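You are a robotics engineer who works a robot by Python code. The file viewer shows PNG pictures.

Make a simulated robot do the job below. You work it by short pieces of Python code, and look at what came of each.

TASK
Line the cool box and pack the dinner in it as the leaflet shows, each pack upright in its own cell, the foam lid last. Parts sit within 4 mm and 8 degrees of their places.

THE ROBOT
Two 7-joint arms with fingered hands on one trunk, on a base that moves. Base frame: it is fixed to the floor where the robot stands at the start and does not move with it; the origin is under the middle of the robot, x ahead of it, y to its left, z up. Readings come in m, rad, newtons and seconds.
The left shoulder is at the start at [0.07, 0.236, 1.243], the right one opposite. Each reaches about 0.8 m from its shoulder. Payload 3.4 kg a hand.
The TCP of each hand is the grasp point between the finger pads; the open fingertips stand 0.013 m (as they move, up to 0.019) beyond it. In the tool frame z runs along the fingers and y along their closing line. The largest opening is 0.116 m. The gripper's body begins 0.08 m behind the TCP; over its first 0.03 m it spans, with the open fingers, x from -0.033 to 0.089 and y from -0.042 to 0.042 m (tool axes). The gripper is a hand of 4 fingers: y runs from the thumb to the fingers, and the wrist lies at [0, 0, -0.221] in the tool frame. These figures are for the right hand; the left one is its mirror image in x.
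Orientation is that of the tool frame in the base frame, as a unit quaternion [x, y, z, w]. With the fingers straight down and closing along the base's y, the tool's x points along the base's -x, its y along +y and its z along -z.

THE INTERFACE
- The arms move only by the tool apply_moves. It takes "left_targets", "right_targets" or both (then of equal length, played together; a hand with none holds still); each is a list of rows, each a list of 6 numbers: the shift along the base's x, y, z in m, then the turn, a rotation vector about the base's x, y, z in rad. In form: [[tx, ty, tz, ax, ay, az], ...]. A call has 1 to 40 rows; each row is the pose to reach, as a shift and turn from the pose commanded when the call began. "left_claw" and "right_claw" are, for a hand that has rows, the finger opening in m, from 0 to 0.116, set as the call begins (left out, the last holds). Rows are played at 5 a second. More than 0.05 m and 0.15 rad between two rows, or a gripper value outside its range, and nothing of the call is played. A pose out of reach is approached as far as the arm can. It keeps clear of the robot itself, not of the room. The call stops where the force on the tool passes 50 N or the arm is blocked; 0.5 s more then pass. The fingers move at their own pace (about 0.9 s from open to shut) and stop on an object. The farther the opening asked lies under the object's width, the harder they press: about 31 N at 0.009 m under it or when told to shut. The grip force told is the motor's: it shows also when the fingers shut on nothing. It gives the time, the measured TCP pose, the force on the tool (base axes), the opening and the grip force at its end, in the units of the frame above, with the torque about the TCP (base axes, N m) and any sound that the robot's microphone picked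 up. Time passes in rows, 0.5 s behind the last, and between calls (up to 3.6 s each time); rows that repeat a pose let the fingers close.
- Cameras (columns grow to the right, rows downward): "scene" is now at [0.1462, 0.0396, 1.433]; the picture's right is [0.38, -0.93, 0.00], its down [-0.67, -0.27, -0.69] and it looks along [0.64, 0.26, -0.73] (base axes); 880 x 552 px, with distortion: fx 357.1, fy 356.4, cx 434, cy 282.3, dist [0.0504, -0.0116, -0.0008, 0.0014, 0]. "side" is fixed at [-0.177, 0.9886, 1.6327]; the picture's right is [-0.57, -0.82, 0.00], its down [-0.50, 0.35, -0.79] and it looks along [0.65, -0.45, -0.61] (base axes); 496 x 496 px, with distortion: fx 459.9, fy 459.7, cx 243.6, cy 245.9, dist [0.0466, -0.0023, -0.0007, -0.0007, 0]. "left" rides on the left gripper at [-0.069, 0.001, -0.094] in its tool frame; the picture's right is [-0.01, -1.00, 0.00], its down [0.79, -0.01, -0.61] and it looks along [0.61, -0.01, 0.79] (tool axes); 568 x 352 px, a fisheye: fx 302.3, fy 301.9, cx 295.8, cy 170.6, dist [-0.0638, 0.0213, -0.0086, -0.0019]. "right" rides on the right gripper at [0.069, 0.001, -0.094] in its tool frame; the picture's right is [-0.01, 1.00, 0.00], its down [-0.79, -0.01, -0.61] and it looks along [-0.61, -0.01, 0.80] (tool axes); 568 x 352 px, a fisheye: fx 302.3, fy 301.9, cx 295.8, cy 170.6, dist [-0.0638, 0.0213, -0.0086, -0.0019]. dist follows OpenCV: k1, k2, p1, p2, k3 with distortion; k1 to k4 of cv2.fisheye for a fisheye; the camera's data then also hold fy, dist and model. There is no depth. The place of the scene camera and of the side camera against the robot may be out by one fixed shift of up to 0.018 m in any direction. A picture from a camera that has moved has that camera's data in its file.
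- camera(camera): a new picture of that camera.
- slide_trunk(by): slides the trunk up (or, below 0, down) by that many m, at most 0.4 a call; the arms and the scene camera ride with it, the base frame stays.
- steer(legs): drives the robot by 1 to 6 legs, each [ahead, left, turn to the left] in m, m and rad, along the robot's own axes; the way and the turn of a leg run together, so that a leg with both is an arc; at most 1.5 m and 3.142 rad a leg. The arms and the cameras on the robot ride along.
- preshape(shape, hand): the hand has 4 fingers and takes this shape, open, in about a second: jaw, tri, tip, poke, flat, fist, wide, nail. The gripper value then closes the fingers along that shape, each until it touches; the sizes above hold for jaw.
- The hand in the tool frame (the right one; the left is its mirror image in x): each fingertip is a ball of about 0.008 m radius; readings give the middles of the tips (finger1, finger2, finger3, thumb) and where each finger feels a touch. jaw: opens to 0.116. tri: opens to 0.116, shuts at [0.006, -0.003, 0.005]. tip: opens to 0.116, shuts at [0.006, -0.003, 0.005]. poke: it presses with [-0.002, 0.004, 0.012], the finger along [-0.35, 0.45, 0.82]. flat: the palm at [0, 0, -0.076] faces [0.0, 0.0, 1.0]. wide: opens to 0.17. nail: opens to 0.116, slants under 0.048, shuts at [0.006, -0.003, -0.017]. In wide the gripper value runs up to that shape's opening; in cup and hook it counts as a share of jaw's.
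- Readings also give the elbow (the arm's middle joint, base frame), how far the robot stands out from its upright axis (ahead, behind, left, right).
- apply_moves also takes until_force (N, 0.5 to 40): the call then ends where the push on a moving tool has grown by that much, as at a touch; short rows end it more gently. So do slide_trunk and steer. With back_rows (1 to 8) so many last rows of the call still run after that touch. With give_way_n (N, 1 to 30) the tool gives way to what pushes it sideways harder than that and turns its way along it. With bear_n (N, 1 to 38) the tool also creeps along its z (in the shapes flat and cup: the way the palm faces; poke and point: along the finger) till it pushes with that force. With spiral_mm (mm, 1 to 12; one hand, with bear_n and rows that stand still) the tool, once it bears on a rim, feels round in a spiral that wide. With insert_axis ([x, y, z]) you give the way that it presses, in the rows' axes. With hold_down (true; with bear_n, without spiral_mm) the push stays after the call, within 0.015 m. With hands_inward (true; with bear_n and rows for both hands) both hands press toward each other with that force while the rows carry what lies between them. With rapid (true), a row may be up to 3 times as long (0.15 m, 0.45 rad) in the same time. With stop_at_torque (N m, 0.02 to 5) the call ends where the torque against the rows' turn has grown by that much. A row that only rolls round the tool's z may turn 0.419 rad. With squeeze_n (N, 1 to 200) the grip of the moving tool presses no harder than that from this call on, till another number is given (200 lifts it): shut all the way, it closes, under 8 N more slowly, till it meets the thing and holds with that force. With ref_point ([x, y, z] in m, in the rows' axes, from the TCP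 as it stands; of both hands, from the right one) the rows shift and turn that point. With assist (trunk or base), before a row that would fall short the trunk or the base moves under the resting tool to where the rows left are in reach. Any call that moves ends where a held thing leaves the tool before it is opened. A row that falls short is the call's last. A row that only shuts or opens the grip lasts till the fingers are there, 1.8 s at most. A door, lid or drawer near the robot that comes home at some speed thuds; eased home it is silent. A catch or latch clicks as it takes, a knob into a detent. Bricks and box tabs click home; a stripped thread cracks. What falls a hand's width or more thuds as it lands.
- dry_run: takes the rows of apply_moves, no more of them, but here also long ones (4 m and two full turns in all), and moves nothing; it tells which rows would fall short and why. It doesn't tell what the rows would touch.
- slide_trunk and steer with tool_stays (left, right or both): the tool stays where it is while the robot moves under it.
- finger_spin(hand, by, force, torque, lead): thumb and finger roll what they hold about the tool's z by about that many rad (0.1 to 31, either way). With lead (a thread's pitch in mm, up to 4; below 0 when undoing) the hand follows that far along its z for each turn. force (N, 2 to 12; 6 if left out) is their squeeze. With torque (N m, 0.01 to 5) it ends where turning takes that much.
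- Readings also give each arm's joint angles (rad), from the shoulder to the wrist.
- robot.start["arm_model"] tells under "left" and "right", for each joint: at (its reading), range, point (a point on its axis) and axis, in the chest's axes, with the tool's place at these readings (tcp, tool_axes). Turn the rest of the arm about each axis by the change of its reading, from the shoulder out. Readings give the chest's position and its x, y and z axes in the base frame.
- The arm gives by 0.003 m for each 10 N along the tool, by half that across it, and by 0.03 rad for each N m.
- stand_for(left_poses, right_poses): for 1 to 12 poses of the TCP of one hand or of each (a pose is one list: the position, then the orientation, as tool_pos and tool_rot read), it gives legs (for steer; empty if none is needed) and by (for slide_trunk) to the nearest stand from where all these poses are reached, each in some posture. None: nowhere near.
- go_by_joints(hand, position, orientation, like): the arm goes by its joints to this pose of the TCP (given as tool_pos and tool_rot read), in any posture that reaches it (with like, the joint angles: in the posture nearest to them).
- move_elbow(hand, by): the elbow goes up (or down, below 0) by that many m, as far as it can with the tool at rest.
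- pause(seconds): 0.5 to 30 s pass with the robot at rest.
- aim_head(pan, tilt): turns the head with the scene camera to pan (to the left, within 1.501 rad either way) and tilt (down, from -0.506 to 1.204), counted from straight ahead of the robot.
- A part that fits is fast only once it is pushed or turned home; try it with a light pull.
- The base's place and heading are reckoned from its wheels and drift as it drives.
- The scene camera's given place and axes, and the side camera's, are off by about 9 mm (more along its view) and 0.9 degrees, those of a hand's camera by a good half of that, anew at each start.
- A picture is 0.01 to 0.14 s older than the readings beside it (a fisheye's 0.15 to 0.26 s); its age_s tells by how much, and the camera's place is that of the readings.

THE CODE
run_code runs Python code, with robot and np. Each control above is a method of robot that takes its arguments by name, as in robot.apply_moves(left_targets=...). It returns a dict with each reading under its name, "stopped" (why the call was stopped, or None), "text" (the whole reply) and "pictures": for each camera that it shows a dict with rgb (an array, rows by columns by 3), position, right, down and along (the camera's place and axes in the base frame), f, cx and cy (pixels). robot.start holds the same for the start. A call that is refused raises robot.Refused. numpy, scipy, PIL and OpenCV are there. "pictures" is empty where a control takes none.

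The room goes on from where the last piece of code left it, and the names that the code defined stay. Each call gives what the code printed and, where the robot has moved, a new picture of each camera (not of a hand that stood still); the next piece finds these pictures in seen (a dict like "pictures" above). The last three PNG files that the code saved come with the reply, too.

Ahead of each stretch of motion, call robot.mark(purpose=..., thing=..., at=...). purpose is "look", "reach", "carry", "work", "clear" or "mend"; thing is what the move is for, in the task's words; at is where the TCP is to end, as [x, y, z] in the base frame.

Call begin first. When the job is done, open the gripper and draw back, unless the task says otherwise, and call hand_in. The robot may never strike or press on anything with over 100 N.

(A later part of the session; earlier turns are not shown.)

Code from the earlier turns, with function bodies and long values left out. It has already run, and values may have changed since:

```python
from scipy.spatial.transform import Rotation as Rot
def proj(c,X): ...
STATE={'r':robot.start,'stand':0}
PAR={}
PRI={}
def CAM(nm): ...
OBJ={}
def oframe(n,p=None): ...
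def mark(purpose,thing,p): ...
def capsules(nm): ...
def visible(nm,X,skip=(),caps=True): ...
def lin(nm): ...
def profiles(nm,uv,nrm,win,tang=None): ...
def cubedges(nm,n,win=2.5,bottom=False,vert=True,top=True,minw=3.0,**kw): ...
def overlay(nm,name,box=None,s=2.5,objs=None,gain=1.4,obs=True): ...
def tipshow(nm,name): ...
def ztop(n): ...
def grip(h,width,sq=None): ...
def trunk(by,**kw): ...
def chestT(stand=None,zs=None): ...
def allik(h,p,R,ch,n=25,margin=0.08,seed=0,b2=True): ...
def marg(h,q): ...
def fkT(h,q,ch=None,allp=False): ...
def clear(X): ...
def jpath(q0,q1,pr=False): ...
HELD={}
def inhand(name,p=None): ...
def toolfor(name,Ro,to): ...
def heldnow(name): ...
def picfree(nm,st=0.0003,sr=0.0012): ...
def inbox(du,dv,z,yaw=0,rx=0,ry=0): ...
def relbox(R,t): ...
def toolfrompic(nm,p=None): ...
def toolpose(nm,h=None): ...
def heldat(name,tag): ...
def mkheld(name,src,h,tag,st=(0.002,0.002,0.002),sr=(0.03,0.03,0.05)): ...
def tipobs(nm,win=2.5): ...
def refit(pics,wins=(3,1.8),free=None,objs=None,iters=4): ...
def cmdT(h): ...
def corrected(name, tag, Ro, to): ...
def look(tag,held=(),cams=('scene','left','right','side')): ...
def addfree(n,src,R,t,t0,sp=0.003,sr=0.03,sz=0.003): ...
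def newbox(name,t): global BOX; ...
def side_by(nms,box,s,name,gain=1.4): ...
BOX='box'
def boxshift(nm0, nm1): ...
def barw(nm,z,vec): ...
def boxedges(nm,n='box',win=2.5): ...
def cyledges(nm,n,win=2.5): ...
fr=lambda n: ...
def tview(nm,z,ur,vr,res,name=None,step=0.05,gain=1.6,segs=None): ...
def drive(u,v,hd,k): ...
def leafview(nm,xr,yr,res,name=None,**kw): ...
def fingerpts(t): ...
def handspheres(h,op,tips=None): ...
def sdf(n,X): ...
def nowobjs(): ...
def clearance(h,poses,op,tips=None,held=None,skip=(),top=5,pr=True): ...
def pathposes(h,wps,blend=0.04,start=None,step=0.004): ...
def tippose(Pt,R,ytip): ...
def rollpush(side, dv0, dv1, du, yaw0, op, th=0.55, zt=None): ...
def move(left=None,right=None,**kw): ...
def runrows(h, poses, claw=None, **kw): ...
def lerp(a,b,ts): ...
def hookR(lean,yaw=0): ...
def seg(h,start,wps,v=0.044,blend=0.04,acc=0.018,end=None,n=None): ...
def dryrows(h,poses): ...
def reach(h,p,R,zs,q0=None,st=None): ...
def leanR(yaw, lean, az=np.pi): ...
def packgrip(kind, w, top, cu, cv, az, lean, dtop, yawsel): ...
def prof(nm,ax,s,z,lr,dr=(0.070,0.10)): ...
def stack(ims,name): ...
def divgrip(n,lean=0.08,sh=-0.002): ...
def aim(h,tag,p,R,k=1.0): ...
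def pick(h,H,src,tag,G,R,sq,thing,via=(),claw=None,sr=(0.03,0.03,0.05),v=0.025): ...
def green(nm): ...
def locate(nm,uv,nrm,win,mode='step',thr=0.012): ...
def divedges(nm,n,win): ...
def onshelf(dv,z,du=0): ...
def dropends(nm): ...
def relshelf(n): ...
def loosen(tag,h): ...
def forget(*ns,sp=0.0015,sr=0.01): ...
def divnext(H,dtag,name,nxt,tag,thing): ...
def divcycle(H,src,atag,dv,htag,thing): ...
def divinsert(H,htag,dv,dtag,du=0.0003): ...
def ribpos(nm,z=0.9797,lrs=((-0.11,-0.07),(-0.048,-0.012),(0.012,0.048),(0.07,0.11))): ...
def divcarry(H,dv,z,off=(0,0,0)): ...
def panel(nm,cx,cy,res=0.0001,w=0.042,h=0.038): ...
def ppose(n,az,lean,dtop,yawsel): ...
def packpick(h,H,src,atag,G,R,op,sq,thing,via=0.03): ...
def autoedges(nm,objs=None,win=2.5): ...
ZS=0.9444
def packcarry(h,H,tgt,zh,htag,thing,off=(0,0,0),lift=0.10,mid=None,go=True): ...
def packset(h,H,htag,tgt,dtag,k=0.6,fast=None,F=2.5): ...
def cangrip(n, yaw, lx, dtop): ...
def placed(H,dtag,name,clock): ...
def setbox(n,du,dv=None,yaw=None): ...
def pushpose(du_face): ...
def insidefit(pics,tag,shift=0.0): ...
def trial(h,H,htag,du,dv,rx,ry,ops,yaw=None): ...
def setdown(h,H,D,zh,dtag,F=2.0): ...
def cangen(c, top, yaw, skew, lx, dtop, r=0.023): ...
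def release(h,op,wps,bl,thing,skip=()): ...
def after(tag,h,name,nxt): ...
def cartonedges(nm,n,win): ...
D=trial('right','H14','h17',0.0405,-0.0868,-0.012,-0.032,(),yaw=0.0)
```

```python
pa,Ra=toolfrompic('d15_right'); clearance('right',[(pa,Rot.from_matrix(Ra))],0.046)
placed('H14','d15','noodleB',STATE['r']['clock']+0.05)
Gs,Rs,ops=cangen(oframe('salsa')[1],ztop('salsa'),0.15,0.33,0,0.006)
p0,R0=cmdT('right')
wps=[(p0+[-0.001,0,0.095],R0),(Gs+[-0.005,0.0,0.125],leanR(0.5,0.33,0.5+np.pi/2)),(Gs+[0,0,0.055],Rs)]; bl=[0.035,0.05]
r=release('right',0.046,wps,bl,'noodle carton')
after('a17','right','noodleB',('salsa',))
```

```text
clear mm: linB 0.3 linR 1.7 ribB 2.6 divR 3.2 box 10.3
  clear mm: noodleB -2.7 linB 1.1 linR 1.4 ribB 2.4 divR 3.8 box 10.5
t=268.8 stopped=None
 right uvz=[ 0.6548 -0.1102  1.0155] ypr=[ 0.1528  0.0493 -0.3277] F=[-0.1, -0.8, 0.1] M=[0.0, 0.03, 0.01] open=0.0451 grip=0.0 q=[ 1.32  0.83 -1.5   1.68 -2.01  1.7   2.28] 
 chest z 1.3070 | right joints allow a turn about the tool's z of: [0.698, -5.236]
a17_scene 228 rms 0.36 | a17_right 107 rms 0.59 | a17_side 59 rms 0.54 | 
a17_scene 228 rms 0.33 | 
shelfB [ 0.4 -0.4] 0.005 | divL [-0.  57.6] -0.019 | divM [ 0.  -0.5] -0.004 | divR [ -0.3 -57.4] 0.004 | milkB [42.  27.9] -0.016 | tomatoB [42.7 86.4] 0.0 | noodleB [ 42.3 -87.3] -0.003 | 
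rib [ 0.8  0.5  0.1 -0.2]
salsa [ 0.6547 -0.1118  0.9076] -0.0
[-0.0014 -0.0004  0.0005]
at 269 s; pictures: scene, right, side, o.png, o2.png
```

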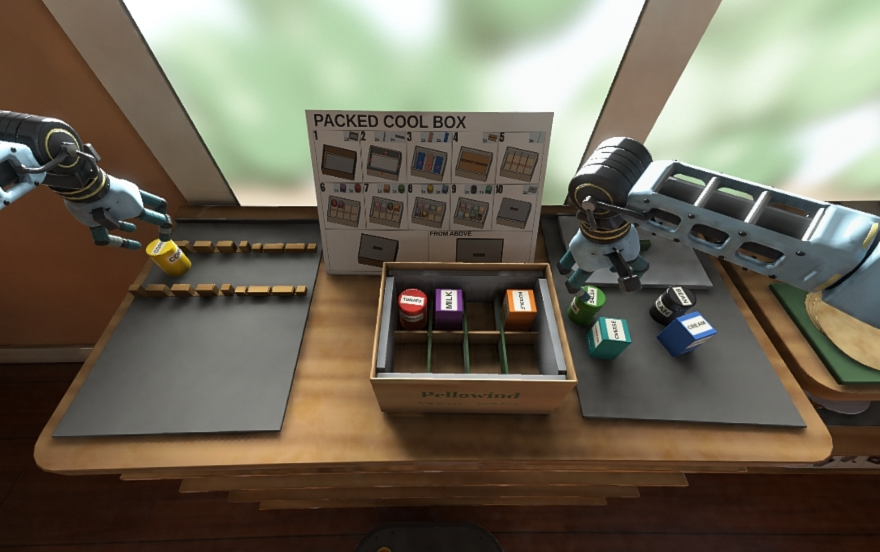

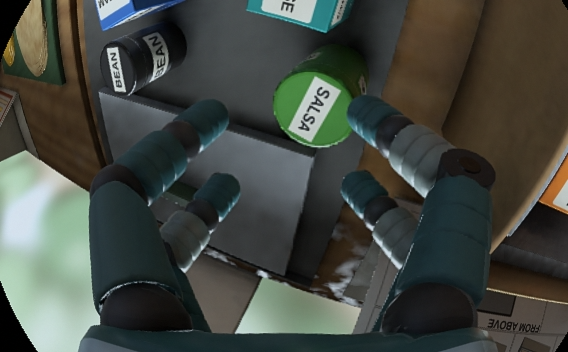

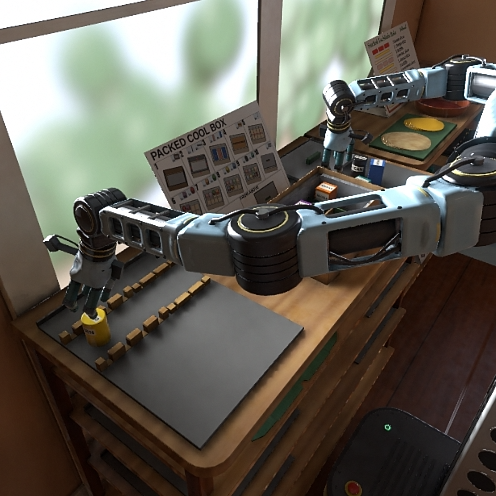

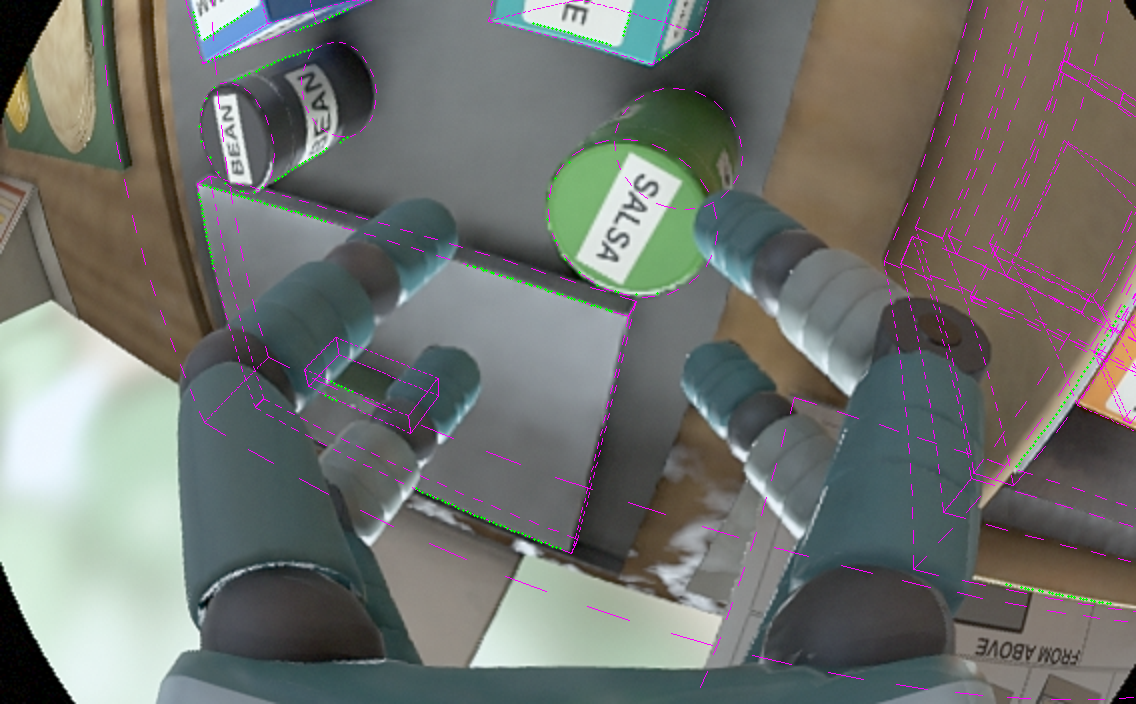

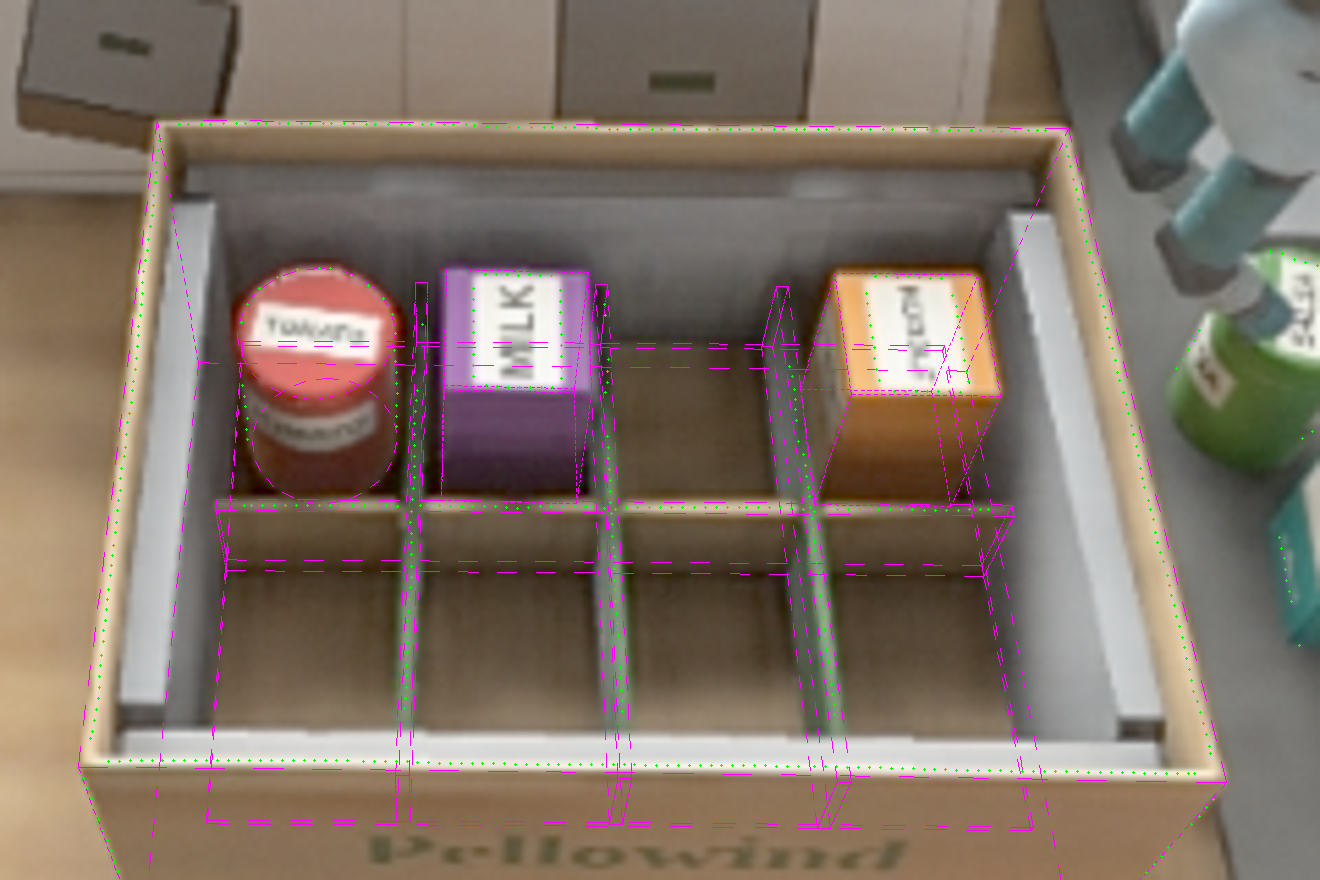

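```python
Gs,Rs,ops=cangen(oframe('salsa')[1],ztop('salsa'),0.15,0.32,0,0.006)
r=packpick('right','H15','salsa','a17',Gs,Rs,0.046,9,'salsa can')
if r is not None:
    for a in 'xy': PAR['H15.a'+a]*=0.3
    tgS=inbox(0.0395,-0.029,ZS,yaw=np.pi/2-0.15)
    packcarry('right','H15',tgS,0.968,'h18','salsa can',off=(-0.0005,-0.0005,0),go=False,lift=0.05,mid=Rot.from_euler('z',0.35)*cmdT('right')[1])
```

```text
clear mm: salsa 4.2 box 10.6 linB 16.2 linR 16.9 cheese 23.5
t=270.1 stopped=None
 right uvz=[ 0.6526 -0.1098  0.9626] ypr=[ 0.1485  0.0455 -0.3181] F=[-0.1, 0.4, -0.1] M=[0.0, 0.01, -0.01] open=0.0451 grip=0.0 q=[ 1.27  0.8  -1.57  1.61 -2.04  1.57  2.29] 
 chest z 1.3054 | right joints allow a turn about the tool's z of: [0.698, -5.236]
gH15_right 111 rms 0.71 | 
tcp in object [-0.0026  0.0024  0.0565]
t=271.3 stopped=None
 right uvz=[ 0.6527 -0.1095  0.9624] ypr=[ 0.1501  0.0479 -0.3163] F=[0.5, 0.5, 1.3] M=[0.01, 0.02, -0.02] open=0.0304 grip=6.6 q=[ 1.27  0.8  -1.57  1.61 -2.04  1.57  2.29] 
 chest z 1.3054 | left_mean force: [-0.02, -0.11, 0.19] ; right_mean force: [-0.35, 0.0, 0.22] ; right_touch: [[0.0149, 0.0185, 0.0058], [-0.0148, 0.0189, 0.0067], [-0.0161, -0.0177, 0.0028], [0.0163, -0.0172, 0.0028]] ; right joints allow a turn about the tool's z of: [0.698, -5.236]
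 tips [[0.0191, 0.0228, 0.0043], [-0.0186, 0.0234, 0.0037], [-0.0189, -0.0214, 0.0049], [0.0189, -0.0209, 0.0046]]
qH15_right 109 rms 0.61 | qH15_scene 193 rms 0.29 | 
[('H15.dx', np.float64(-0.0)), ('H15.ax', np.float64(-0.0506)), ('H15.dy', np.float64(0.0008)), ('H15.ay', np.float64(-0.0265)), ('H15.dz', np.float64(0.0004)), ('H15.az', np.float64(0.0013))]
  clear mm: *tray -2.8 *divR 3.1 *divM 4.6 noodleB 8.3 milkB 12.8 box 13.4 *milkB 13.7 *ribB 14.0
19 rows: every row is in reach
at 271 s; pictures: scene, right, side, o.png
```

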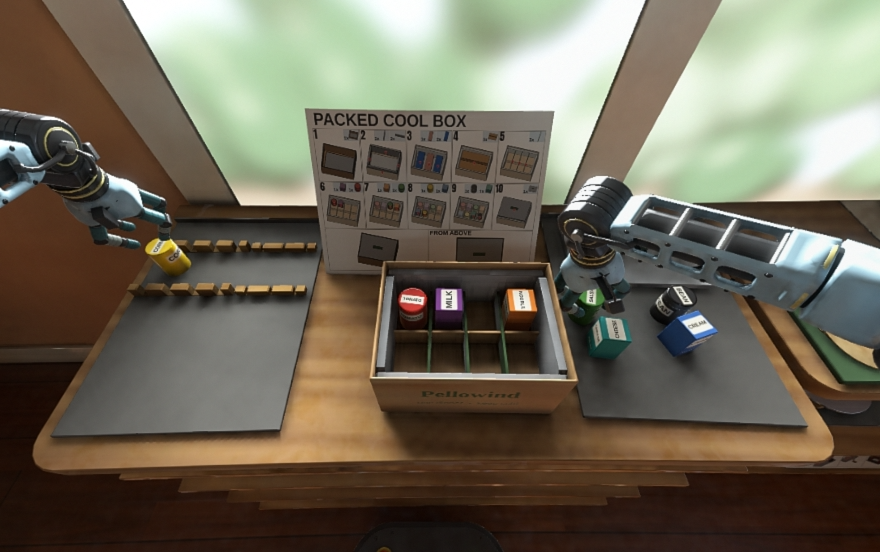

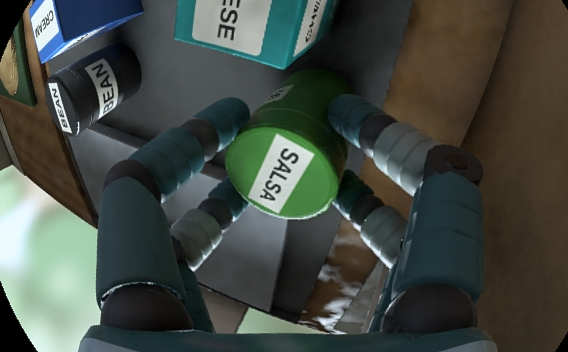

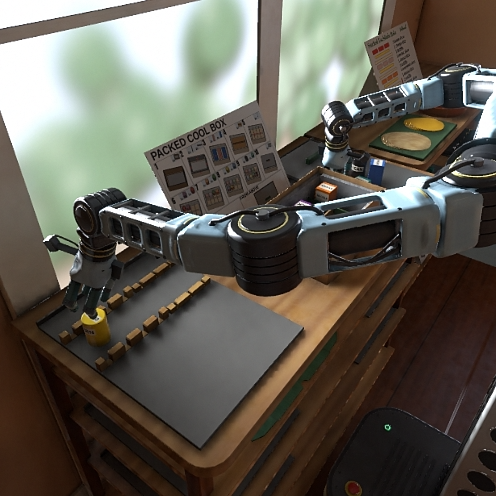

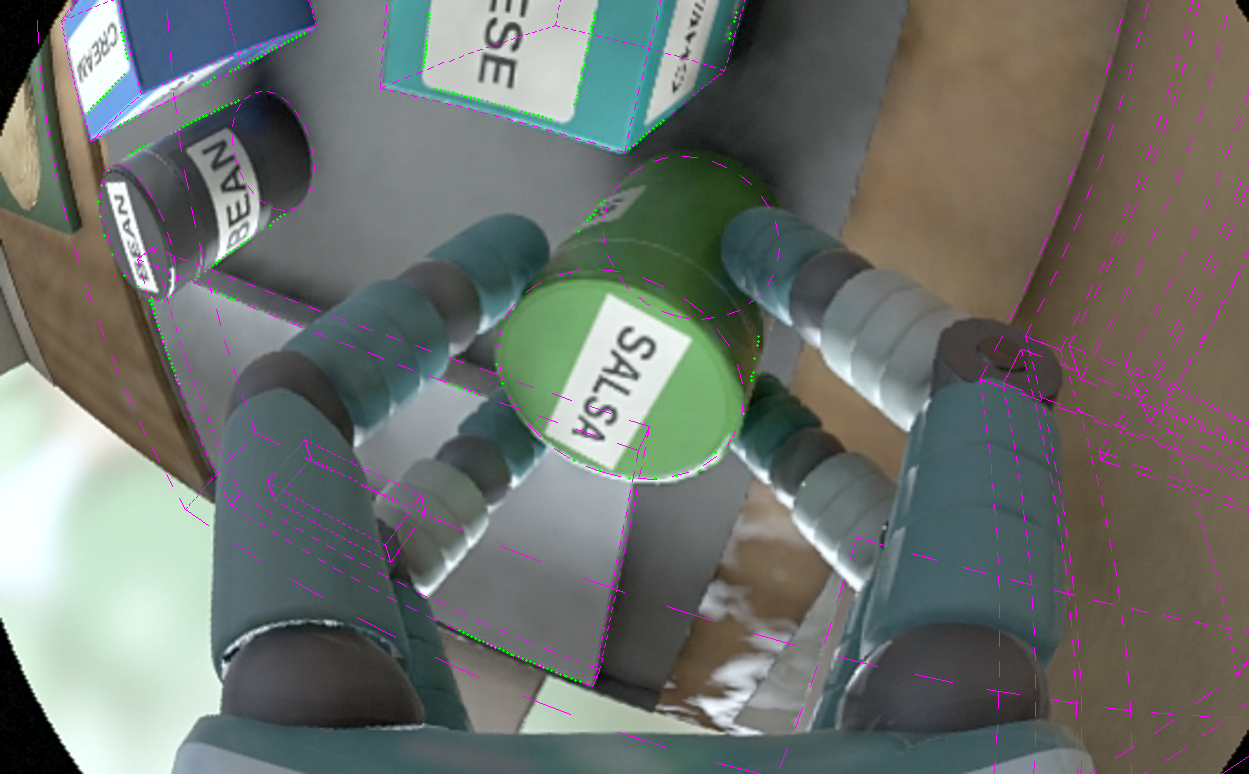

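```python
HELD['H15']['tcp'][0]=-0.0005; PAR['H15.ay']=0; PAR['H15.ax']=-0.03; PAR['H15.dx']=0
packcarry('right','H15',tgS,0.985,'h18','salsa can',off=(-0.0005,-0.0005,0),lift=0.05,mid=Rot.from_euler('z',0.35)*cmdT('right')[1])
```

```text
clear mm: *tray -3.1 *divR 6.8 *divM 7.8 box 13.4 *milkB 13.7 *noodleB 14.1 *ribB 14.9 cheese 18.2
19 rows: every row is in reach
t=275.5 stopped=None
 right uvz=[0.6121 0.0796 1.0413] ypr=[1.5742 0.299  0.0053] F=[-0.2, -0.1, -1.0] M=[-0.03, 0.02, 0.0] open=0.0291 grip=9.5 q=[ 1.43  0.67 -1.57  2.02 -2.    1.48  1.37] 
 chest z 1.2988 | right_touch: [[0.0153, 0.0192, 0.0057], [-0.0144, 0.0172, 0.0059], [-0.0162, -0.0177, 0.0027], [0.0161, -0.0167, 0.0028]] ; right joints allow a turn about the tool's z of: [2.094, -4.538]
h18_scene 187 rms 0.30 | h18_right 100 rms 0.62 | h18_side 54 rms 0.60 | 
[('H15.dx', np.float64(0.0007)), ('H15.ax', np.float64(-0.0162)), ('H15.dy', np.float64(0.001)), ('H15.ay', np.float64(0.0541)), ('H15.dz', np.float64(0.0021)), ('H15.az', np.float64(0.001))]
(array([ 0.0385, -0.0315,  0.9884]), array([0.0107, 0.0589, 1.4202])) [-0.0006 -0.0003 -0.0017]
at 276 s; pictures: scene, right, side, o.png, o2.png
```

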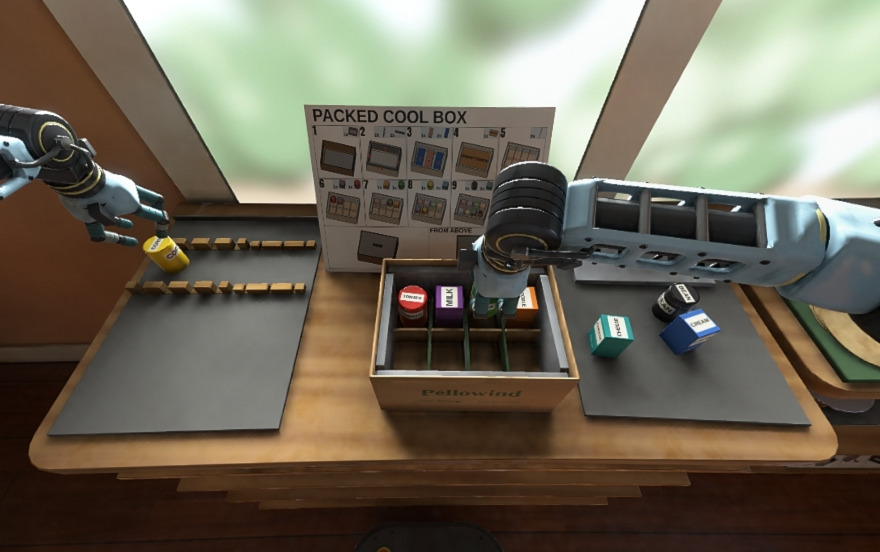

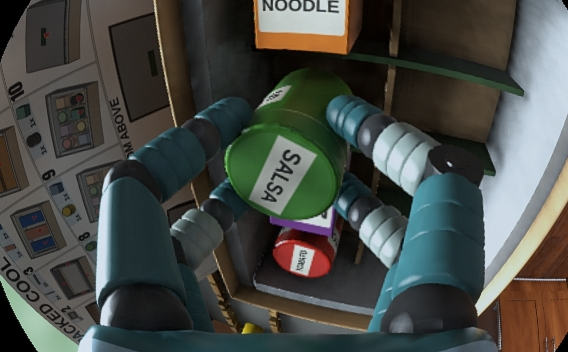

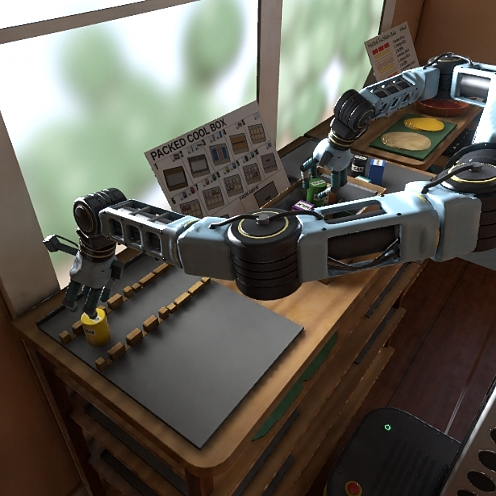

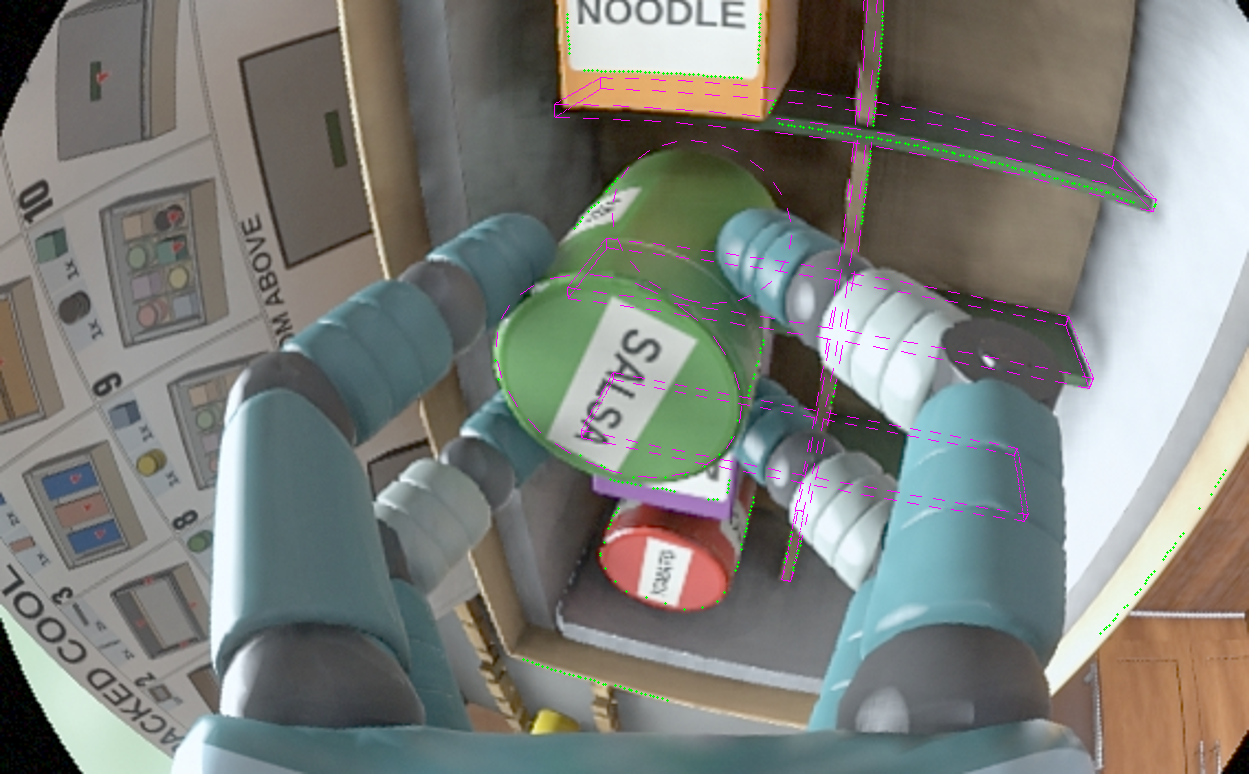

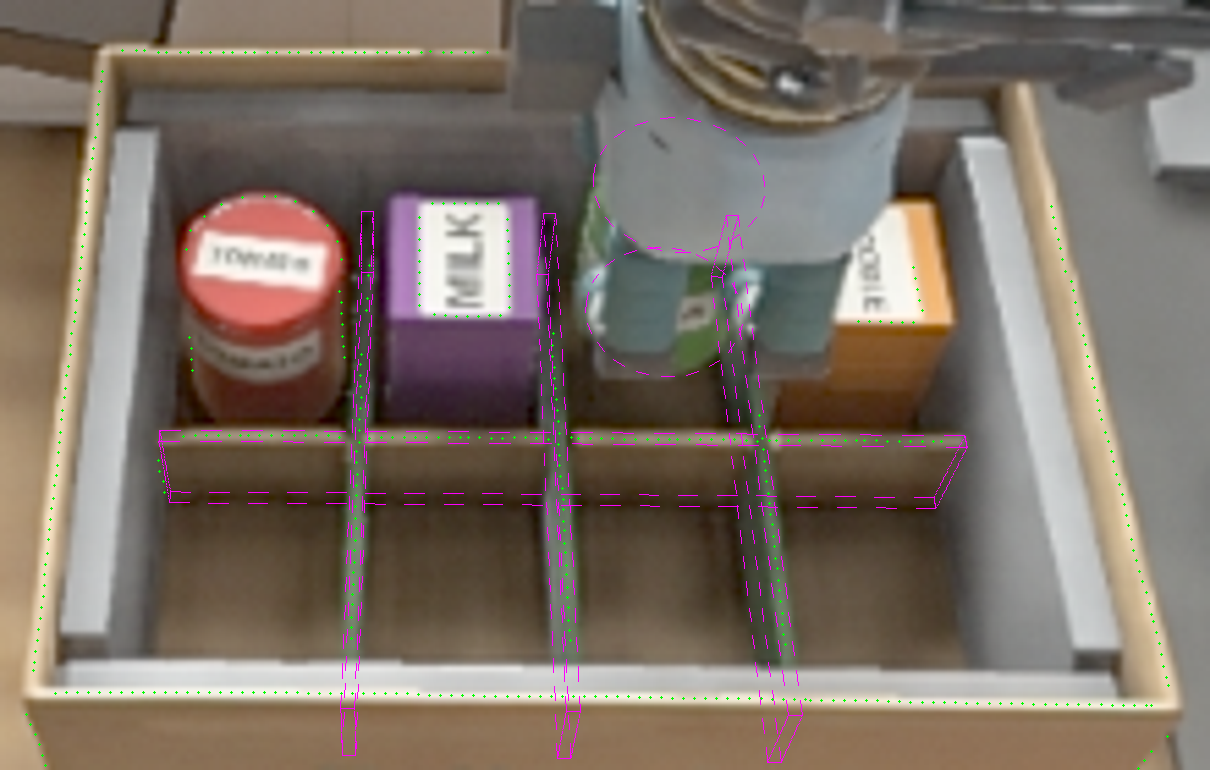

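```python
print([ (k,round(PAR[k],4),PRI[k]) for k in PAR if k.startswith('H15.')])
print(HELD['H15'])
print(relbox(*oframe('H15@h18')))
O_=['H15@h18','ribB','divL','divM','divR']
overlay('h18_right','o.png',s=2.2,obs=True,objs=O_,gain=1.8); overlay('h18_scene','o2.png',box=(365,250,585,390),s=5.5,obs=True,objs=O_,gain=1.8)
```

```text
[('H15.dx', np.float64(0.0007), (0, 0.002)), ('H15.ax', np.float64(-0.0162), (-0.03, 0.04)), ('H15.dy', np.float64(0.001), (np.float64(0.0008141157842183309), 0.002)), ('H15.ay', np.float64(0.0541), (0, 0.04)), ('H15.dz', np.float64(0.0021), (np.float64(0.0003556293007943317), 0.002)), ('H15.az', np.float64(0.001), (np.float64(0.0012891451185019097), 0.04))]
{'h': 'right', 'src': 'salsa', 'Rrel': array([[-0.9877, -0.1565, -0.0003],
       [-0.148 ,  0.9348, -0.323 ],
       [ 0.0508, -0.3189, -0.9464]]), 'tcp': array([-0.0005,  0.0024,  0.0565])}
(array([ 0.0385, -0.0315,  0.9884]), array([0.0107, 0.0589, 1.4202]))
at 276 s; pictures: o.png, o2.png
```

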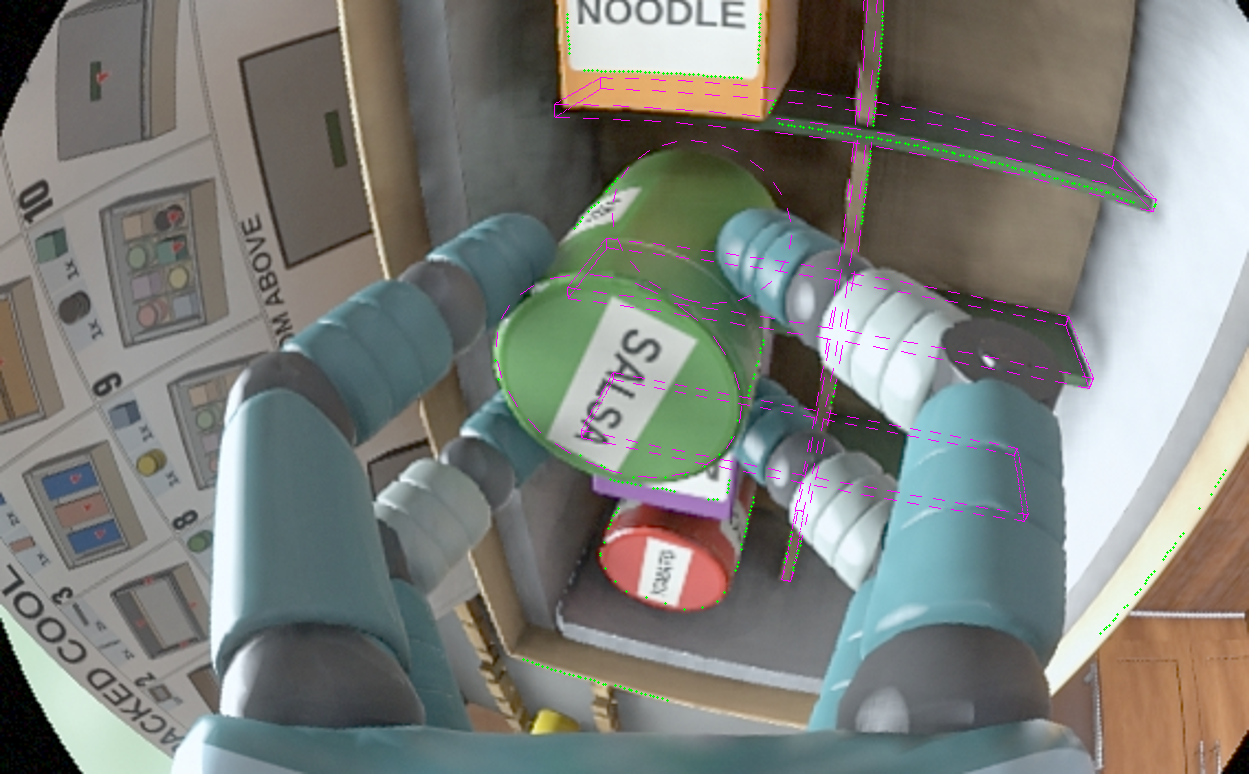

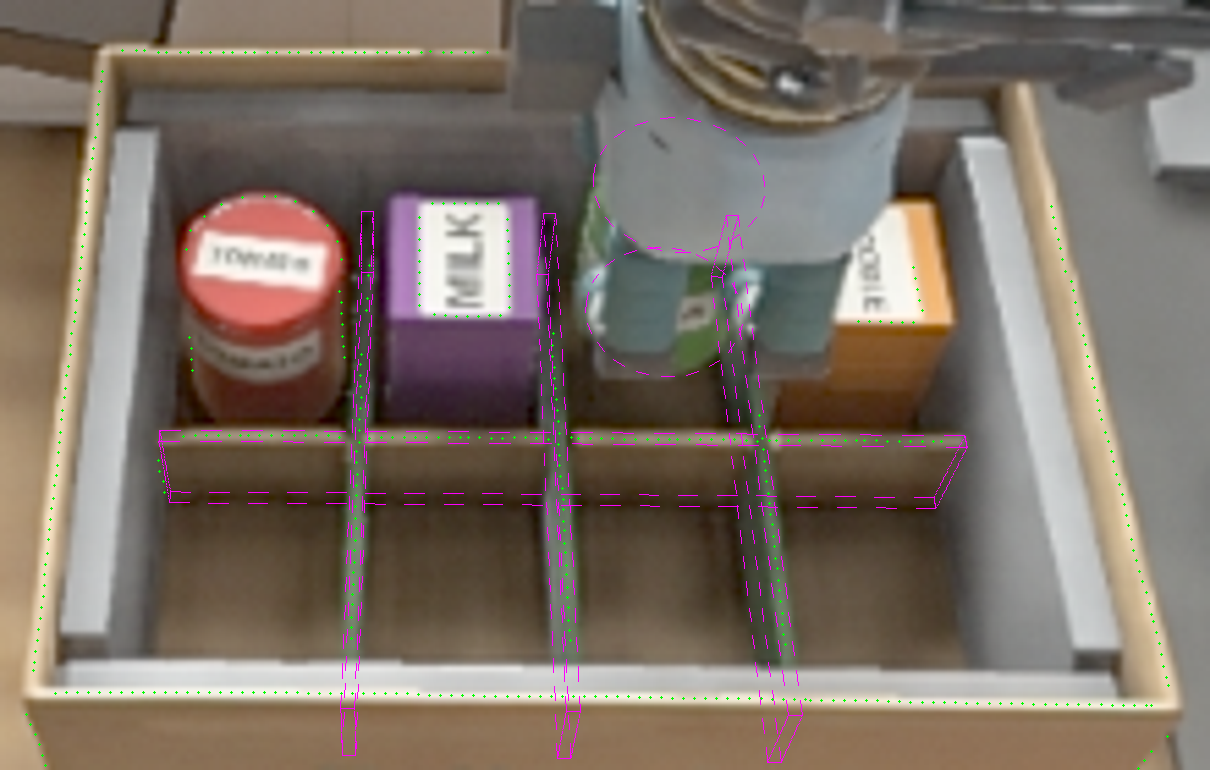

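```python
PAR['H15.ay']=0.0; PRI['H15.ay']=(0,0.012); PAR['H15.dz']=0.0005; PRI['H15.dz']=(0.0004,0.001); PAR['H15.dx']=0
new=['h18_scene','h18_right','h18_side']
refit(new,wins=(3,2.5,1.8),free=lambda n:n.startswith('h18_') or n.startswith('H15.'))
print([ (k,round(PAR[k],4)) for k in PAR if k.startswith('H15.')])
R0,t0=oframe('H15@h18'); print(relbox(R0,t0), oframe(BOX)[0].T@R0[:,2])
overlay('h18_right','o.png',box=(180,30,400,250),s=5,obs=True,objs=O_,gain=1.8); overlay('h18_scene','o2.png',box=(440,260,540,340),s=9,obs=True,objs=O_,gain=1.8)
c=CAM('h18_side'); q=proj(c,t0[None])[0]; overlay('h18_side','o3.png',box=(int(q[0]-50),int(q[1]-60),int(q[0]+50),int(q[1]+30)),s=9,obs=True,objs=O_,gain=1.5)
```

```text
h18_scene 187 rms 0.30 | h18_right 107 rms 0.69 | h18_side 54 rms 0.59 | 
[('H15.dx', np.float64(0.0002)), ('H15.ax', np.float64(-0.0722)), ('H15.dy', np.float64(0.0019)), ('H15.ay', np.float64(-0.002)), ('H15.dz', np.float64(0.0016)), ('H15.az', np.float64(0.0024))]
(array([ 0.0408, -0.0294,  0.9881]), array([-0.0452,  0.0041,  1.4207])) [-0.0441  0.0108  0.999 ]
at 276 s; pictures: o.png, o2.png, o3.png
```

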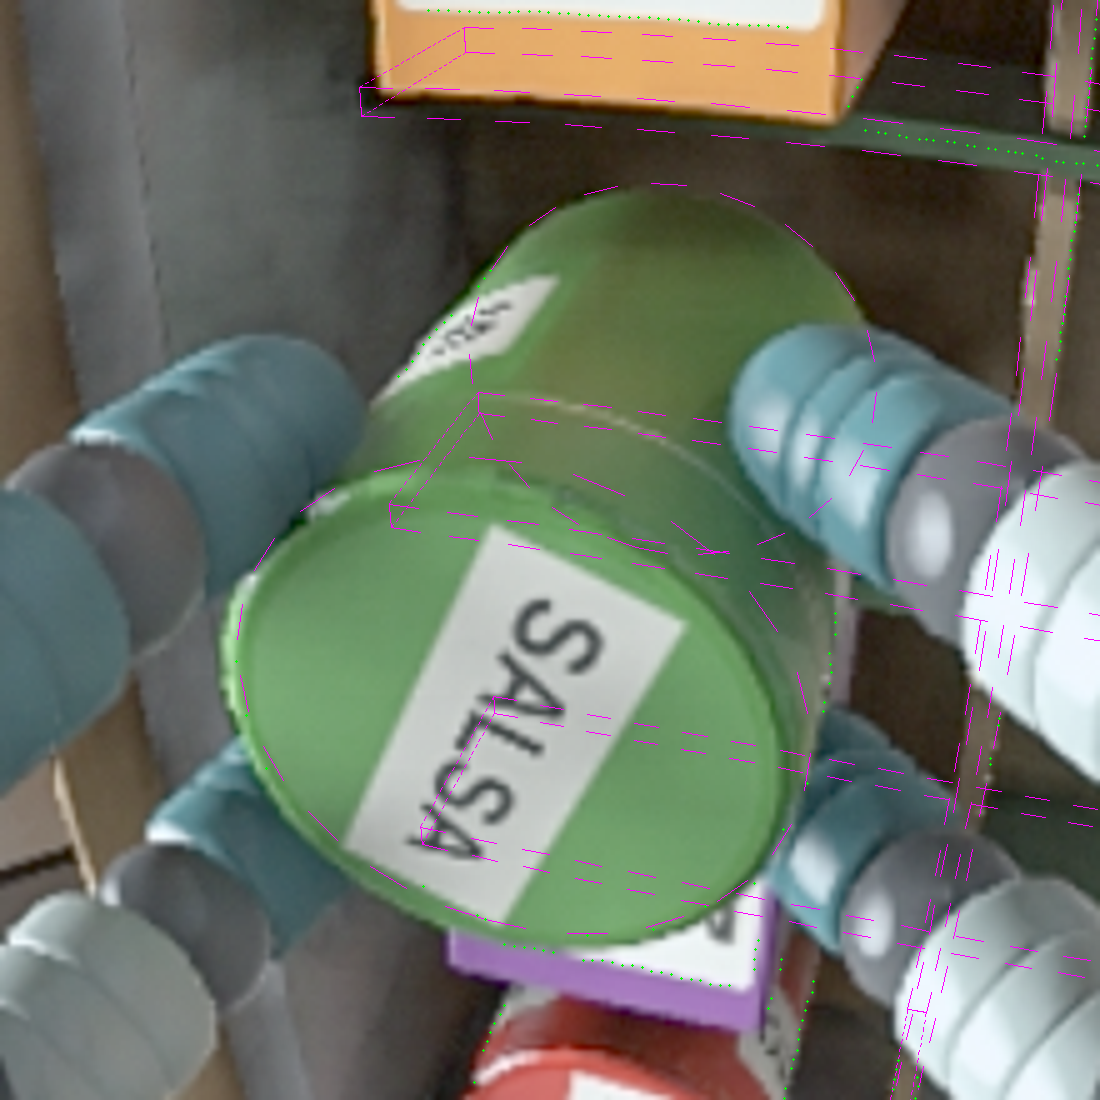

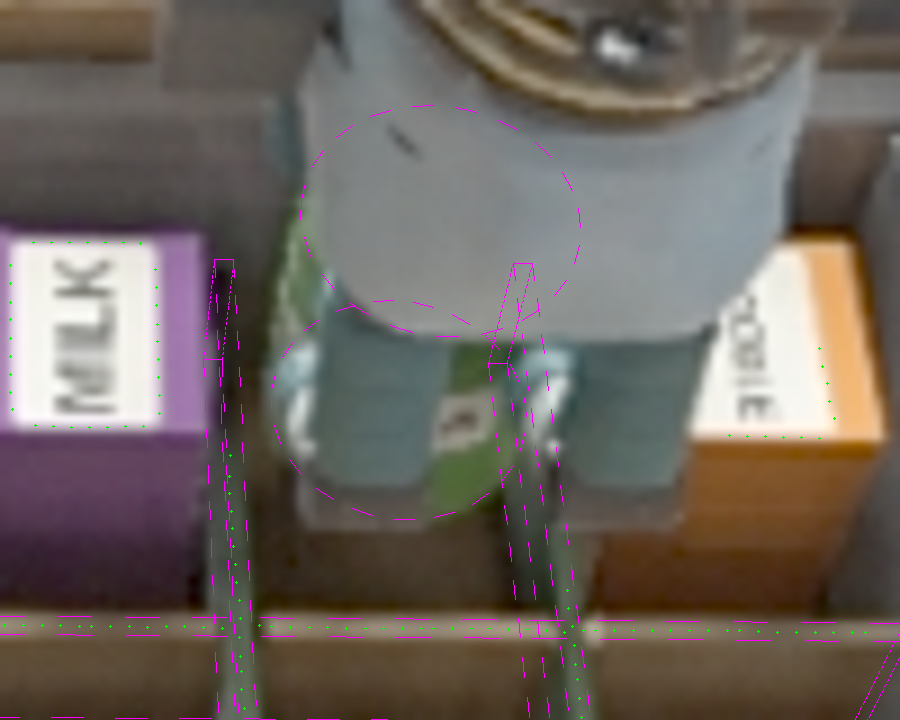

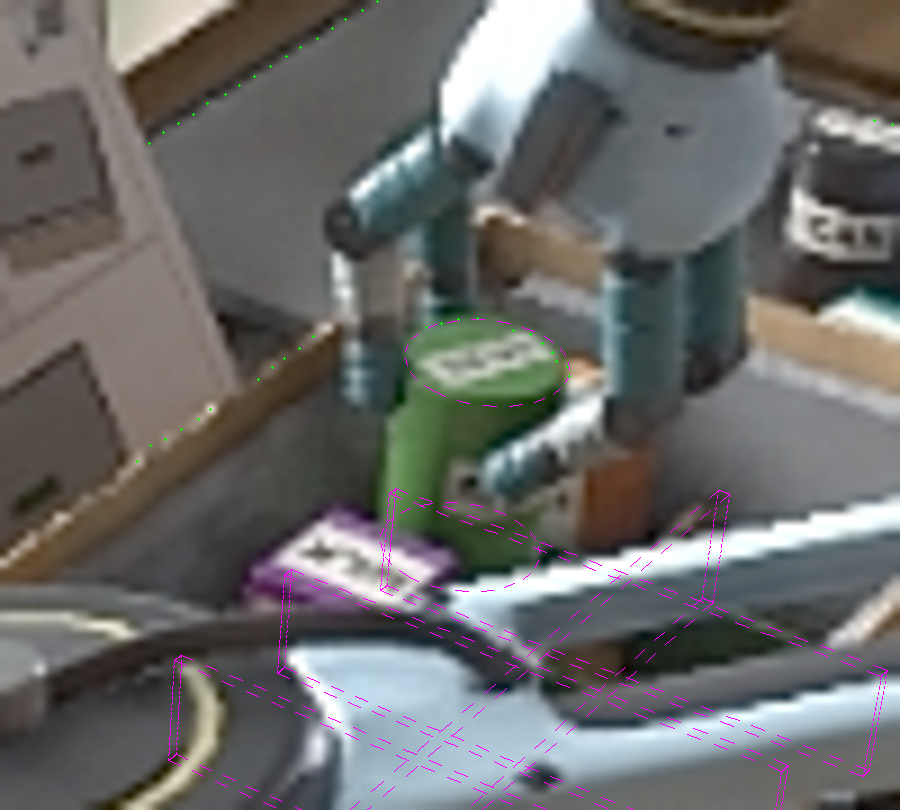

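```python
print([(k,round(PAR[k],4)) for k in PAR if k.startswith('salsa') or k.startswith('tomato.')], OBJ['salsa'])
for ry in (-0.044,-0.03,-0.015):
    D=trial('right','H15','h18',0.0415,-0.029,-0.008,ry,[0.029,0.040])
    print(D[0]-cmdT('right')[0],(D[1]*cmdT('right')[1].inv()).as_rotvec())
```

```text
[('salsa.u', np.float64(0.6547)), ('salsa.v', np.float64(-0.1118)), ('salsa.yaw', np.float64(-0.0)), ('tomato.u', np.float64(0.5012)), ('tomato.v', np.float64(-0.3653)), ('tomato.yaw', np.float64(-0.0))] {'dims': ('can.D', 'can.D', 'can.H'), 'z0': <function <lambda> at 0x7f77c7f00fe0>, 'kind': 'cyl', 't1': 270.20000000000005}
0.0415 -0.029 -0.008 -0.044 [ 0.0385 -0.0292  0.9993]
  clear mm: *shelfB -1.0 divR 3.4 *divR 3.7 *divM 3.8 divM 4.3 *chickB 4.4
  clear mm: divR 2.2 linB 2.7 divM 3.2 ribB 4.0 milkB 8.9 noodleB 10.5
[ 0.0007  0.0003 -0.0437] [ 0.0028  0.0001 -0.    ]
0.0415 -0.029 -0.008 -0.03 [ 0.0393 -0.0292  0.9993]
  clear mm: *shelfB -0.7 divR 3.7 *divR 3.7 *divM 3.8 divM 4.5 *chickB 4.7
  clear mm: linB 1.5 divR 2.5 divM 3.4 ribB 4.7 milkB 9.2 noodleB 10.7
[ 0.0014  0.0003 -0.0437] [ 0.0028  0.0141 -0.0001]
0.0415 -0.029 -0.008 -0.015 [ 0.0401 -0.0292  0.9993]
  clear mm: *shelfB -0.4 linB 3.5 *divR 3.7 *divM 3.8 divR 3.9 divM 4.8
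  clear mm: linB 0.2 divR 2.8 divM 3.7 ribB 5.5 box 9.4 milkB 9.5
[ 0.0022  0.0003 -0.0437] [ 0.0028  0.0291 -0.0002]
at 276 s; pictures: none, as the robot has not moved
```

```python
D=trial('right','H15','h18',0.0415,-0.029,-0.008,-0.038,[0.029,0.040])
mark('carry','salsa',D[0])
setdown('right','H15',D,oframe('H15@h18')[1][2],'d16')
```

```text
0.0415 -0.029 -0.008 -0.038 [ 0.0389 -0.0292  0.9993]
  clear mm: *shelfB -0.9 divR 3.5 *divR 3.7 *divM 3.8 divM 4.4 *chickB 4.6
  clear mm: linB 2.2 divR 2.3 divM 3.3 ribB 4.3 milkB 9.0 noodleB 10.6
t=278.3 stopped=stopped in row 11 (right hand): the force on the tool changed by as much as was asked; the commanded pose now lies on the row's line, as far along as the tool got
 right uvz=[0.6138 0.081  0.9994] ypr=[1.5754 0.2866 0.0059] F=[0.4, 0.1, -0.2] M=[-0.04, 0.04, 0.01] open=0.0290 grip=9.1 q=[ 1.36  0.65 -1.61  1.97 -2.09  1.41  1.37] 
 chest z 1.2987 | right_touch: [[0.0148, 0.0181, 0.0054], [-0.015, 0.0182, 0.0057], [-0.0158, -0.0178, 0.0038], [0.0153, -0.0162, 0.0032]] ; right joints allow a turn about the tool's z of: [2.269, -4.538] ; stopped in row 11 (right hand): the force on the tool changed by as much as was asked; the commanded pose now lies on the row's line, as far along as the tool got
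d16_scene 155 rms 0.29 | d16_right 132 rms 0.74 | 
(array([ 0.0403, -0.0287,  0.9426]), array([-0.0046,  0.0049,  1.42  ])) cmd z - planned 0.0019 [ 0.5 -2.4 -0.2 -0.3]
at 278 s; pictures: scene, right, side, o.png
```

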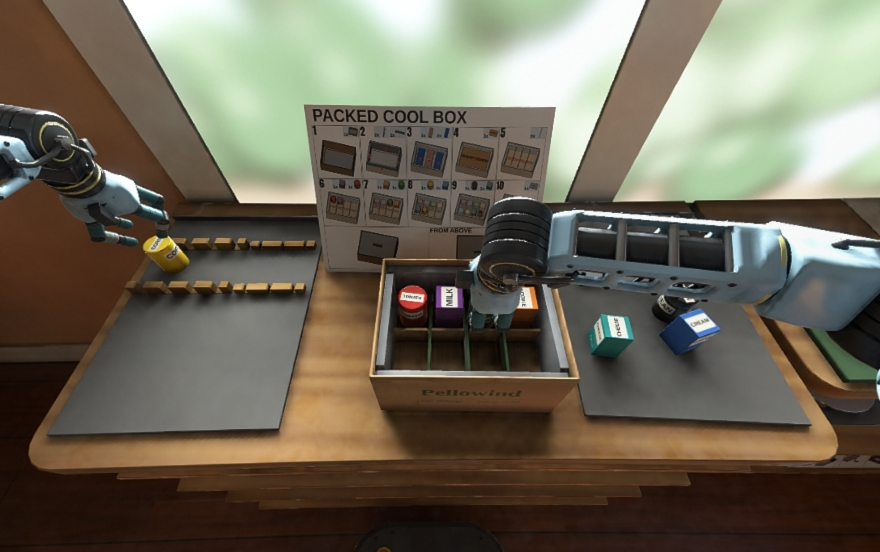

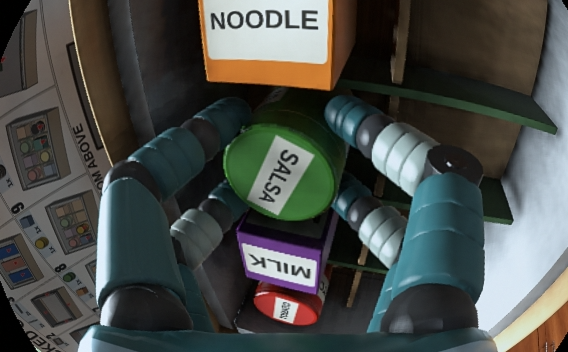

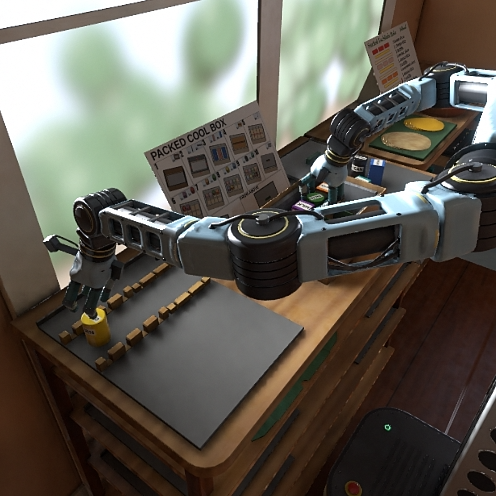

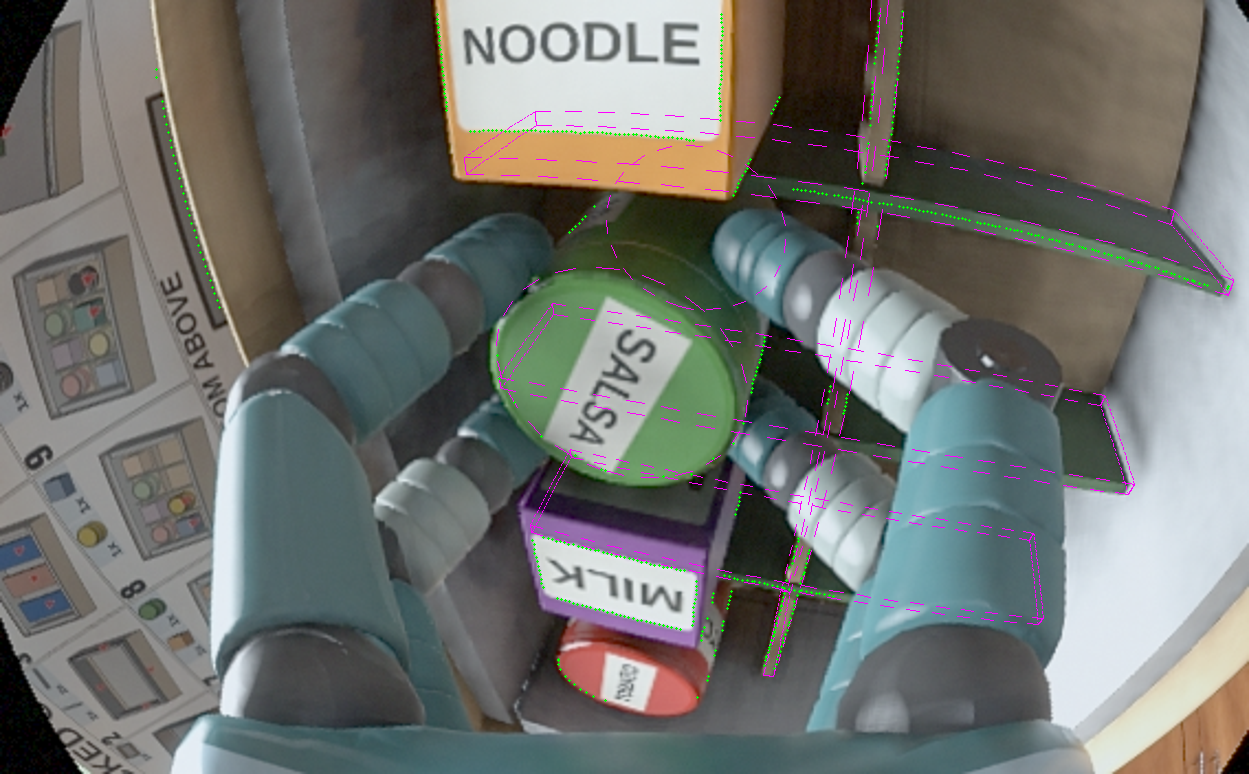

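```python
placed('H15','d16','salsaB',STATE['r']['clock']+0.05)
```

```text
at 278 s; pictures: none, as the robot has not moved
```

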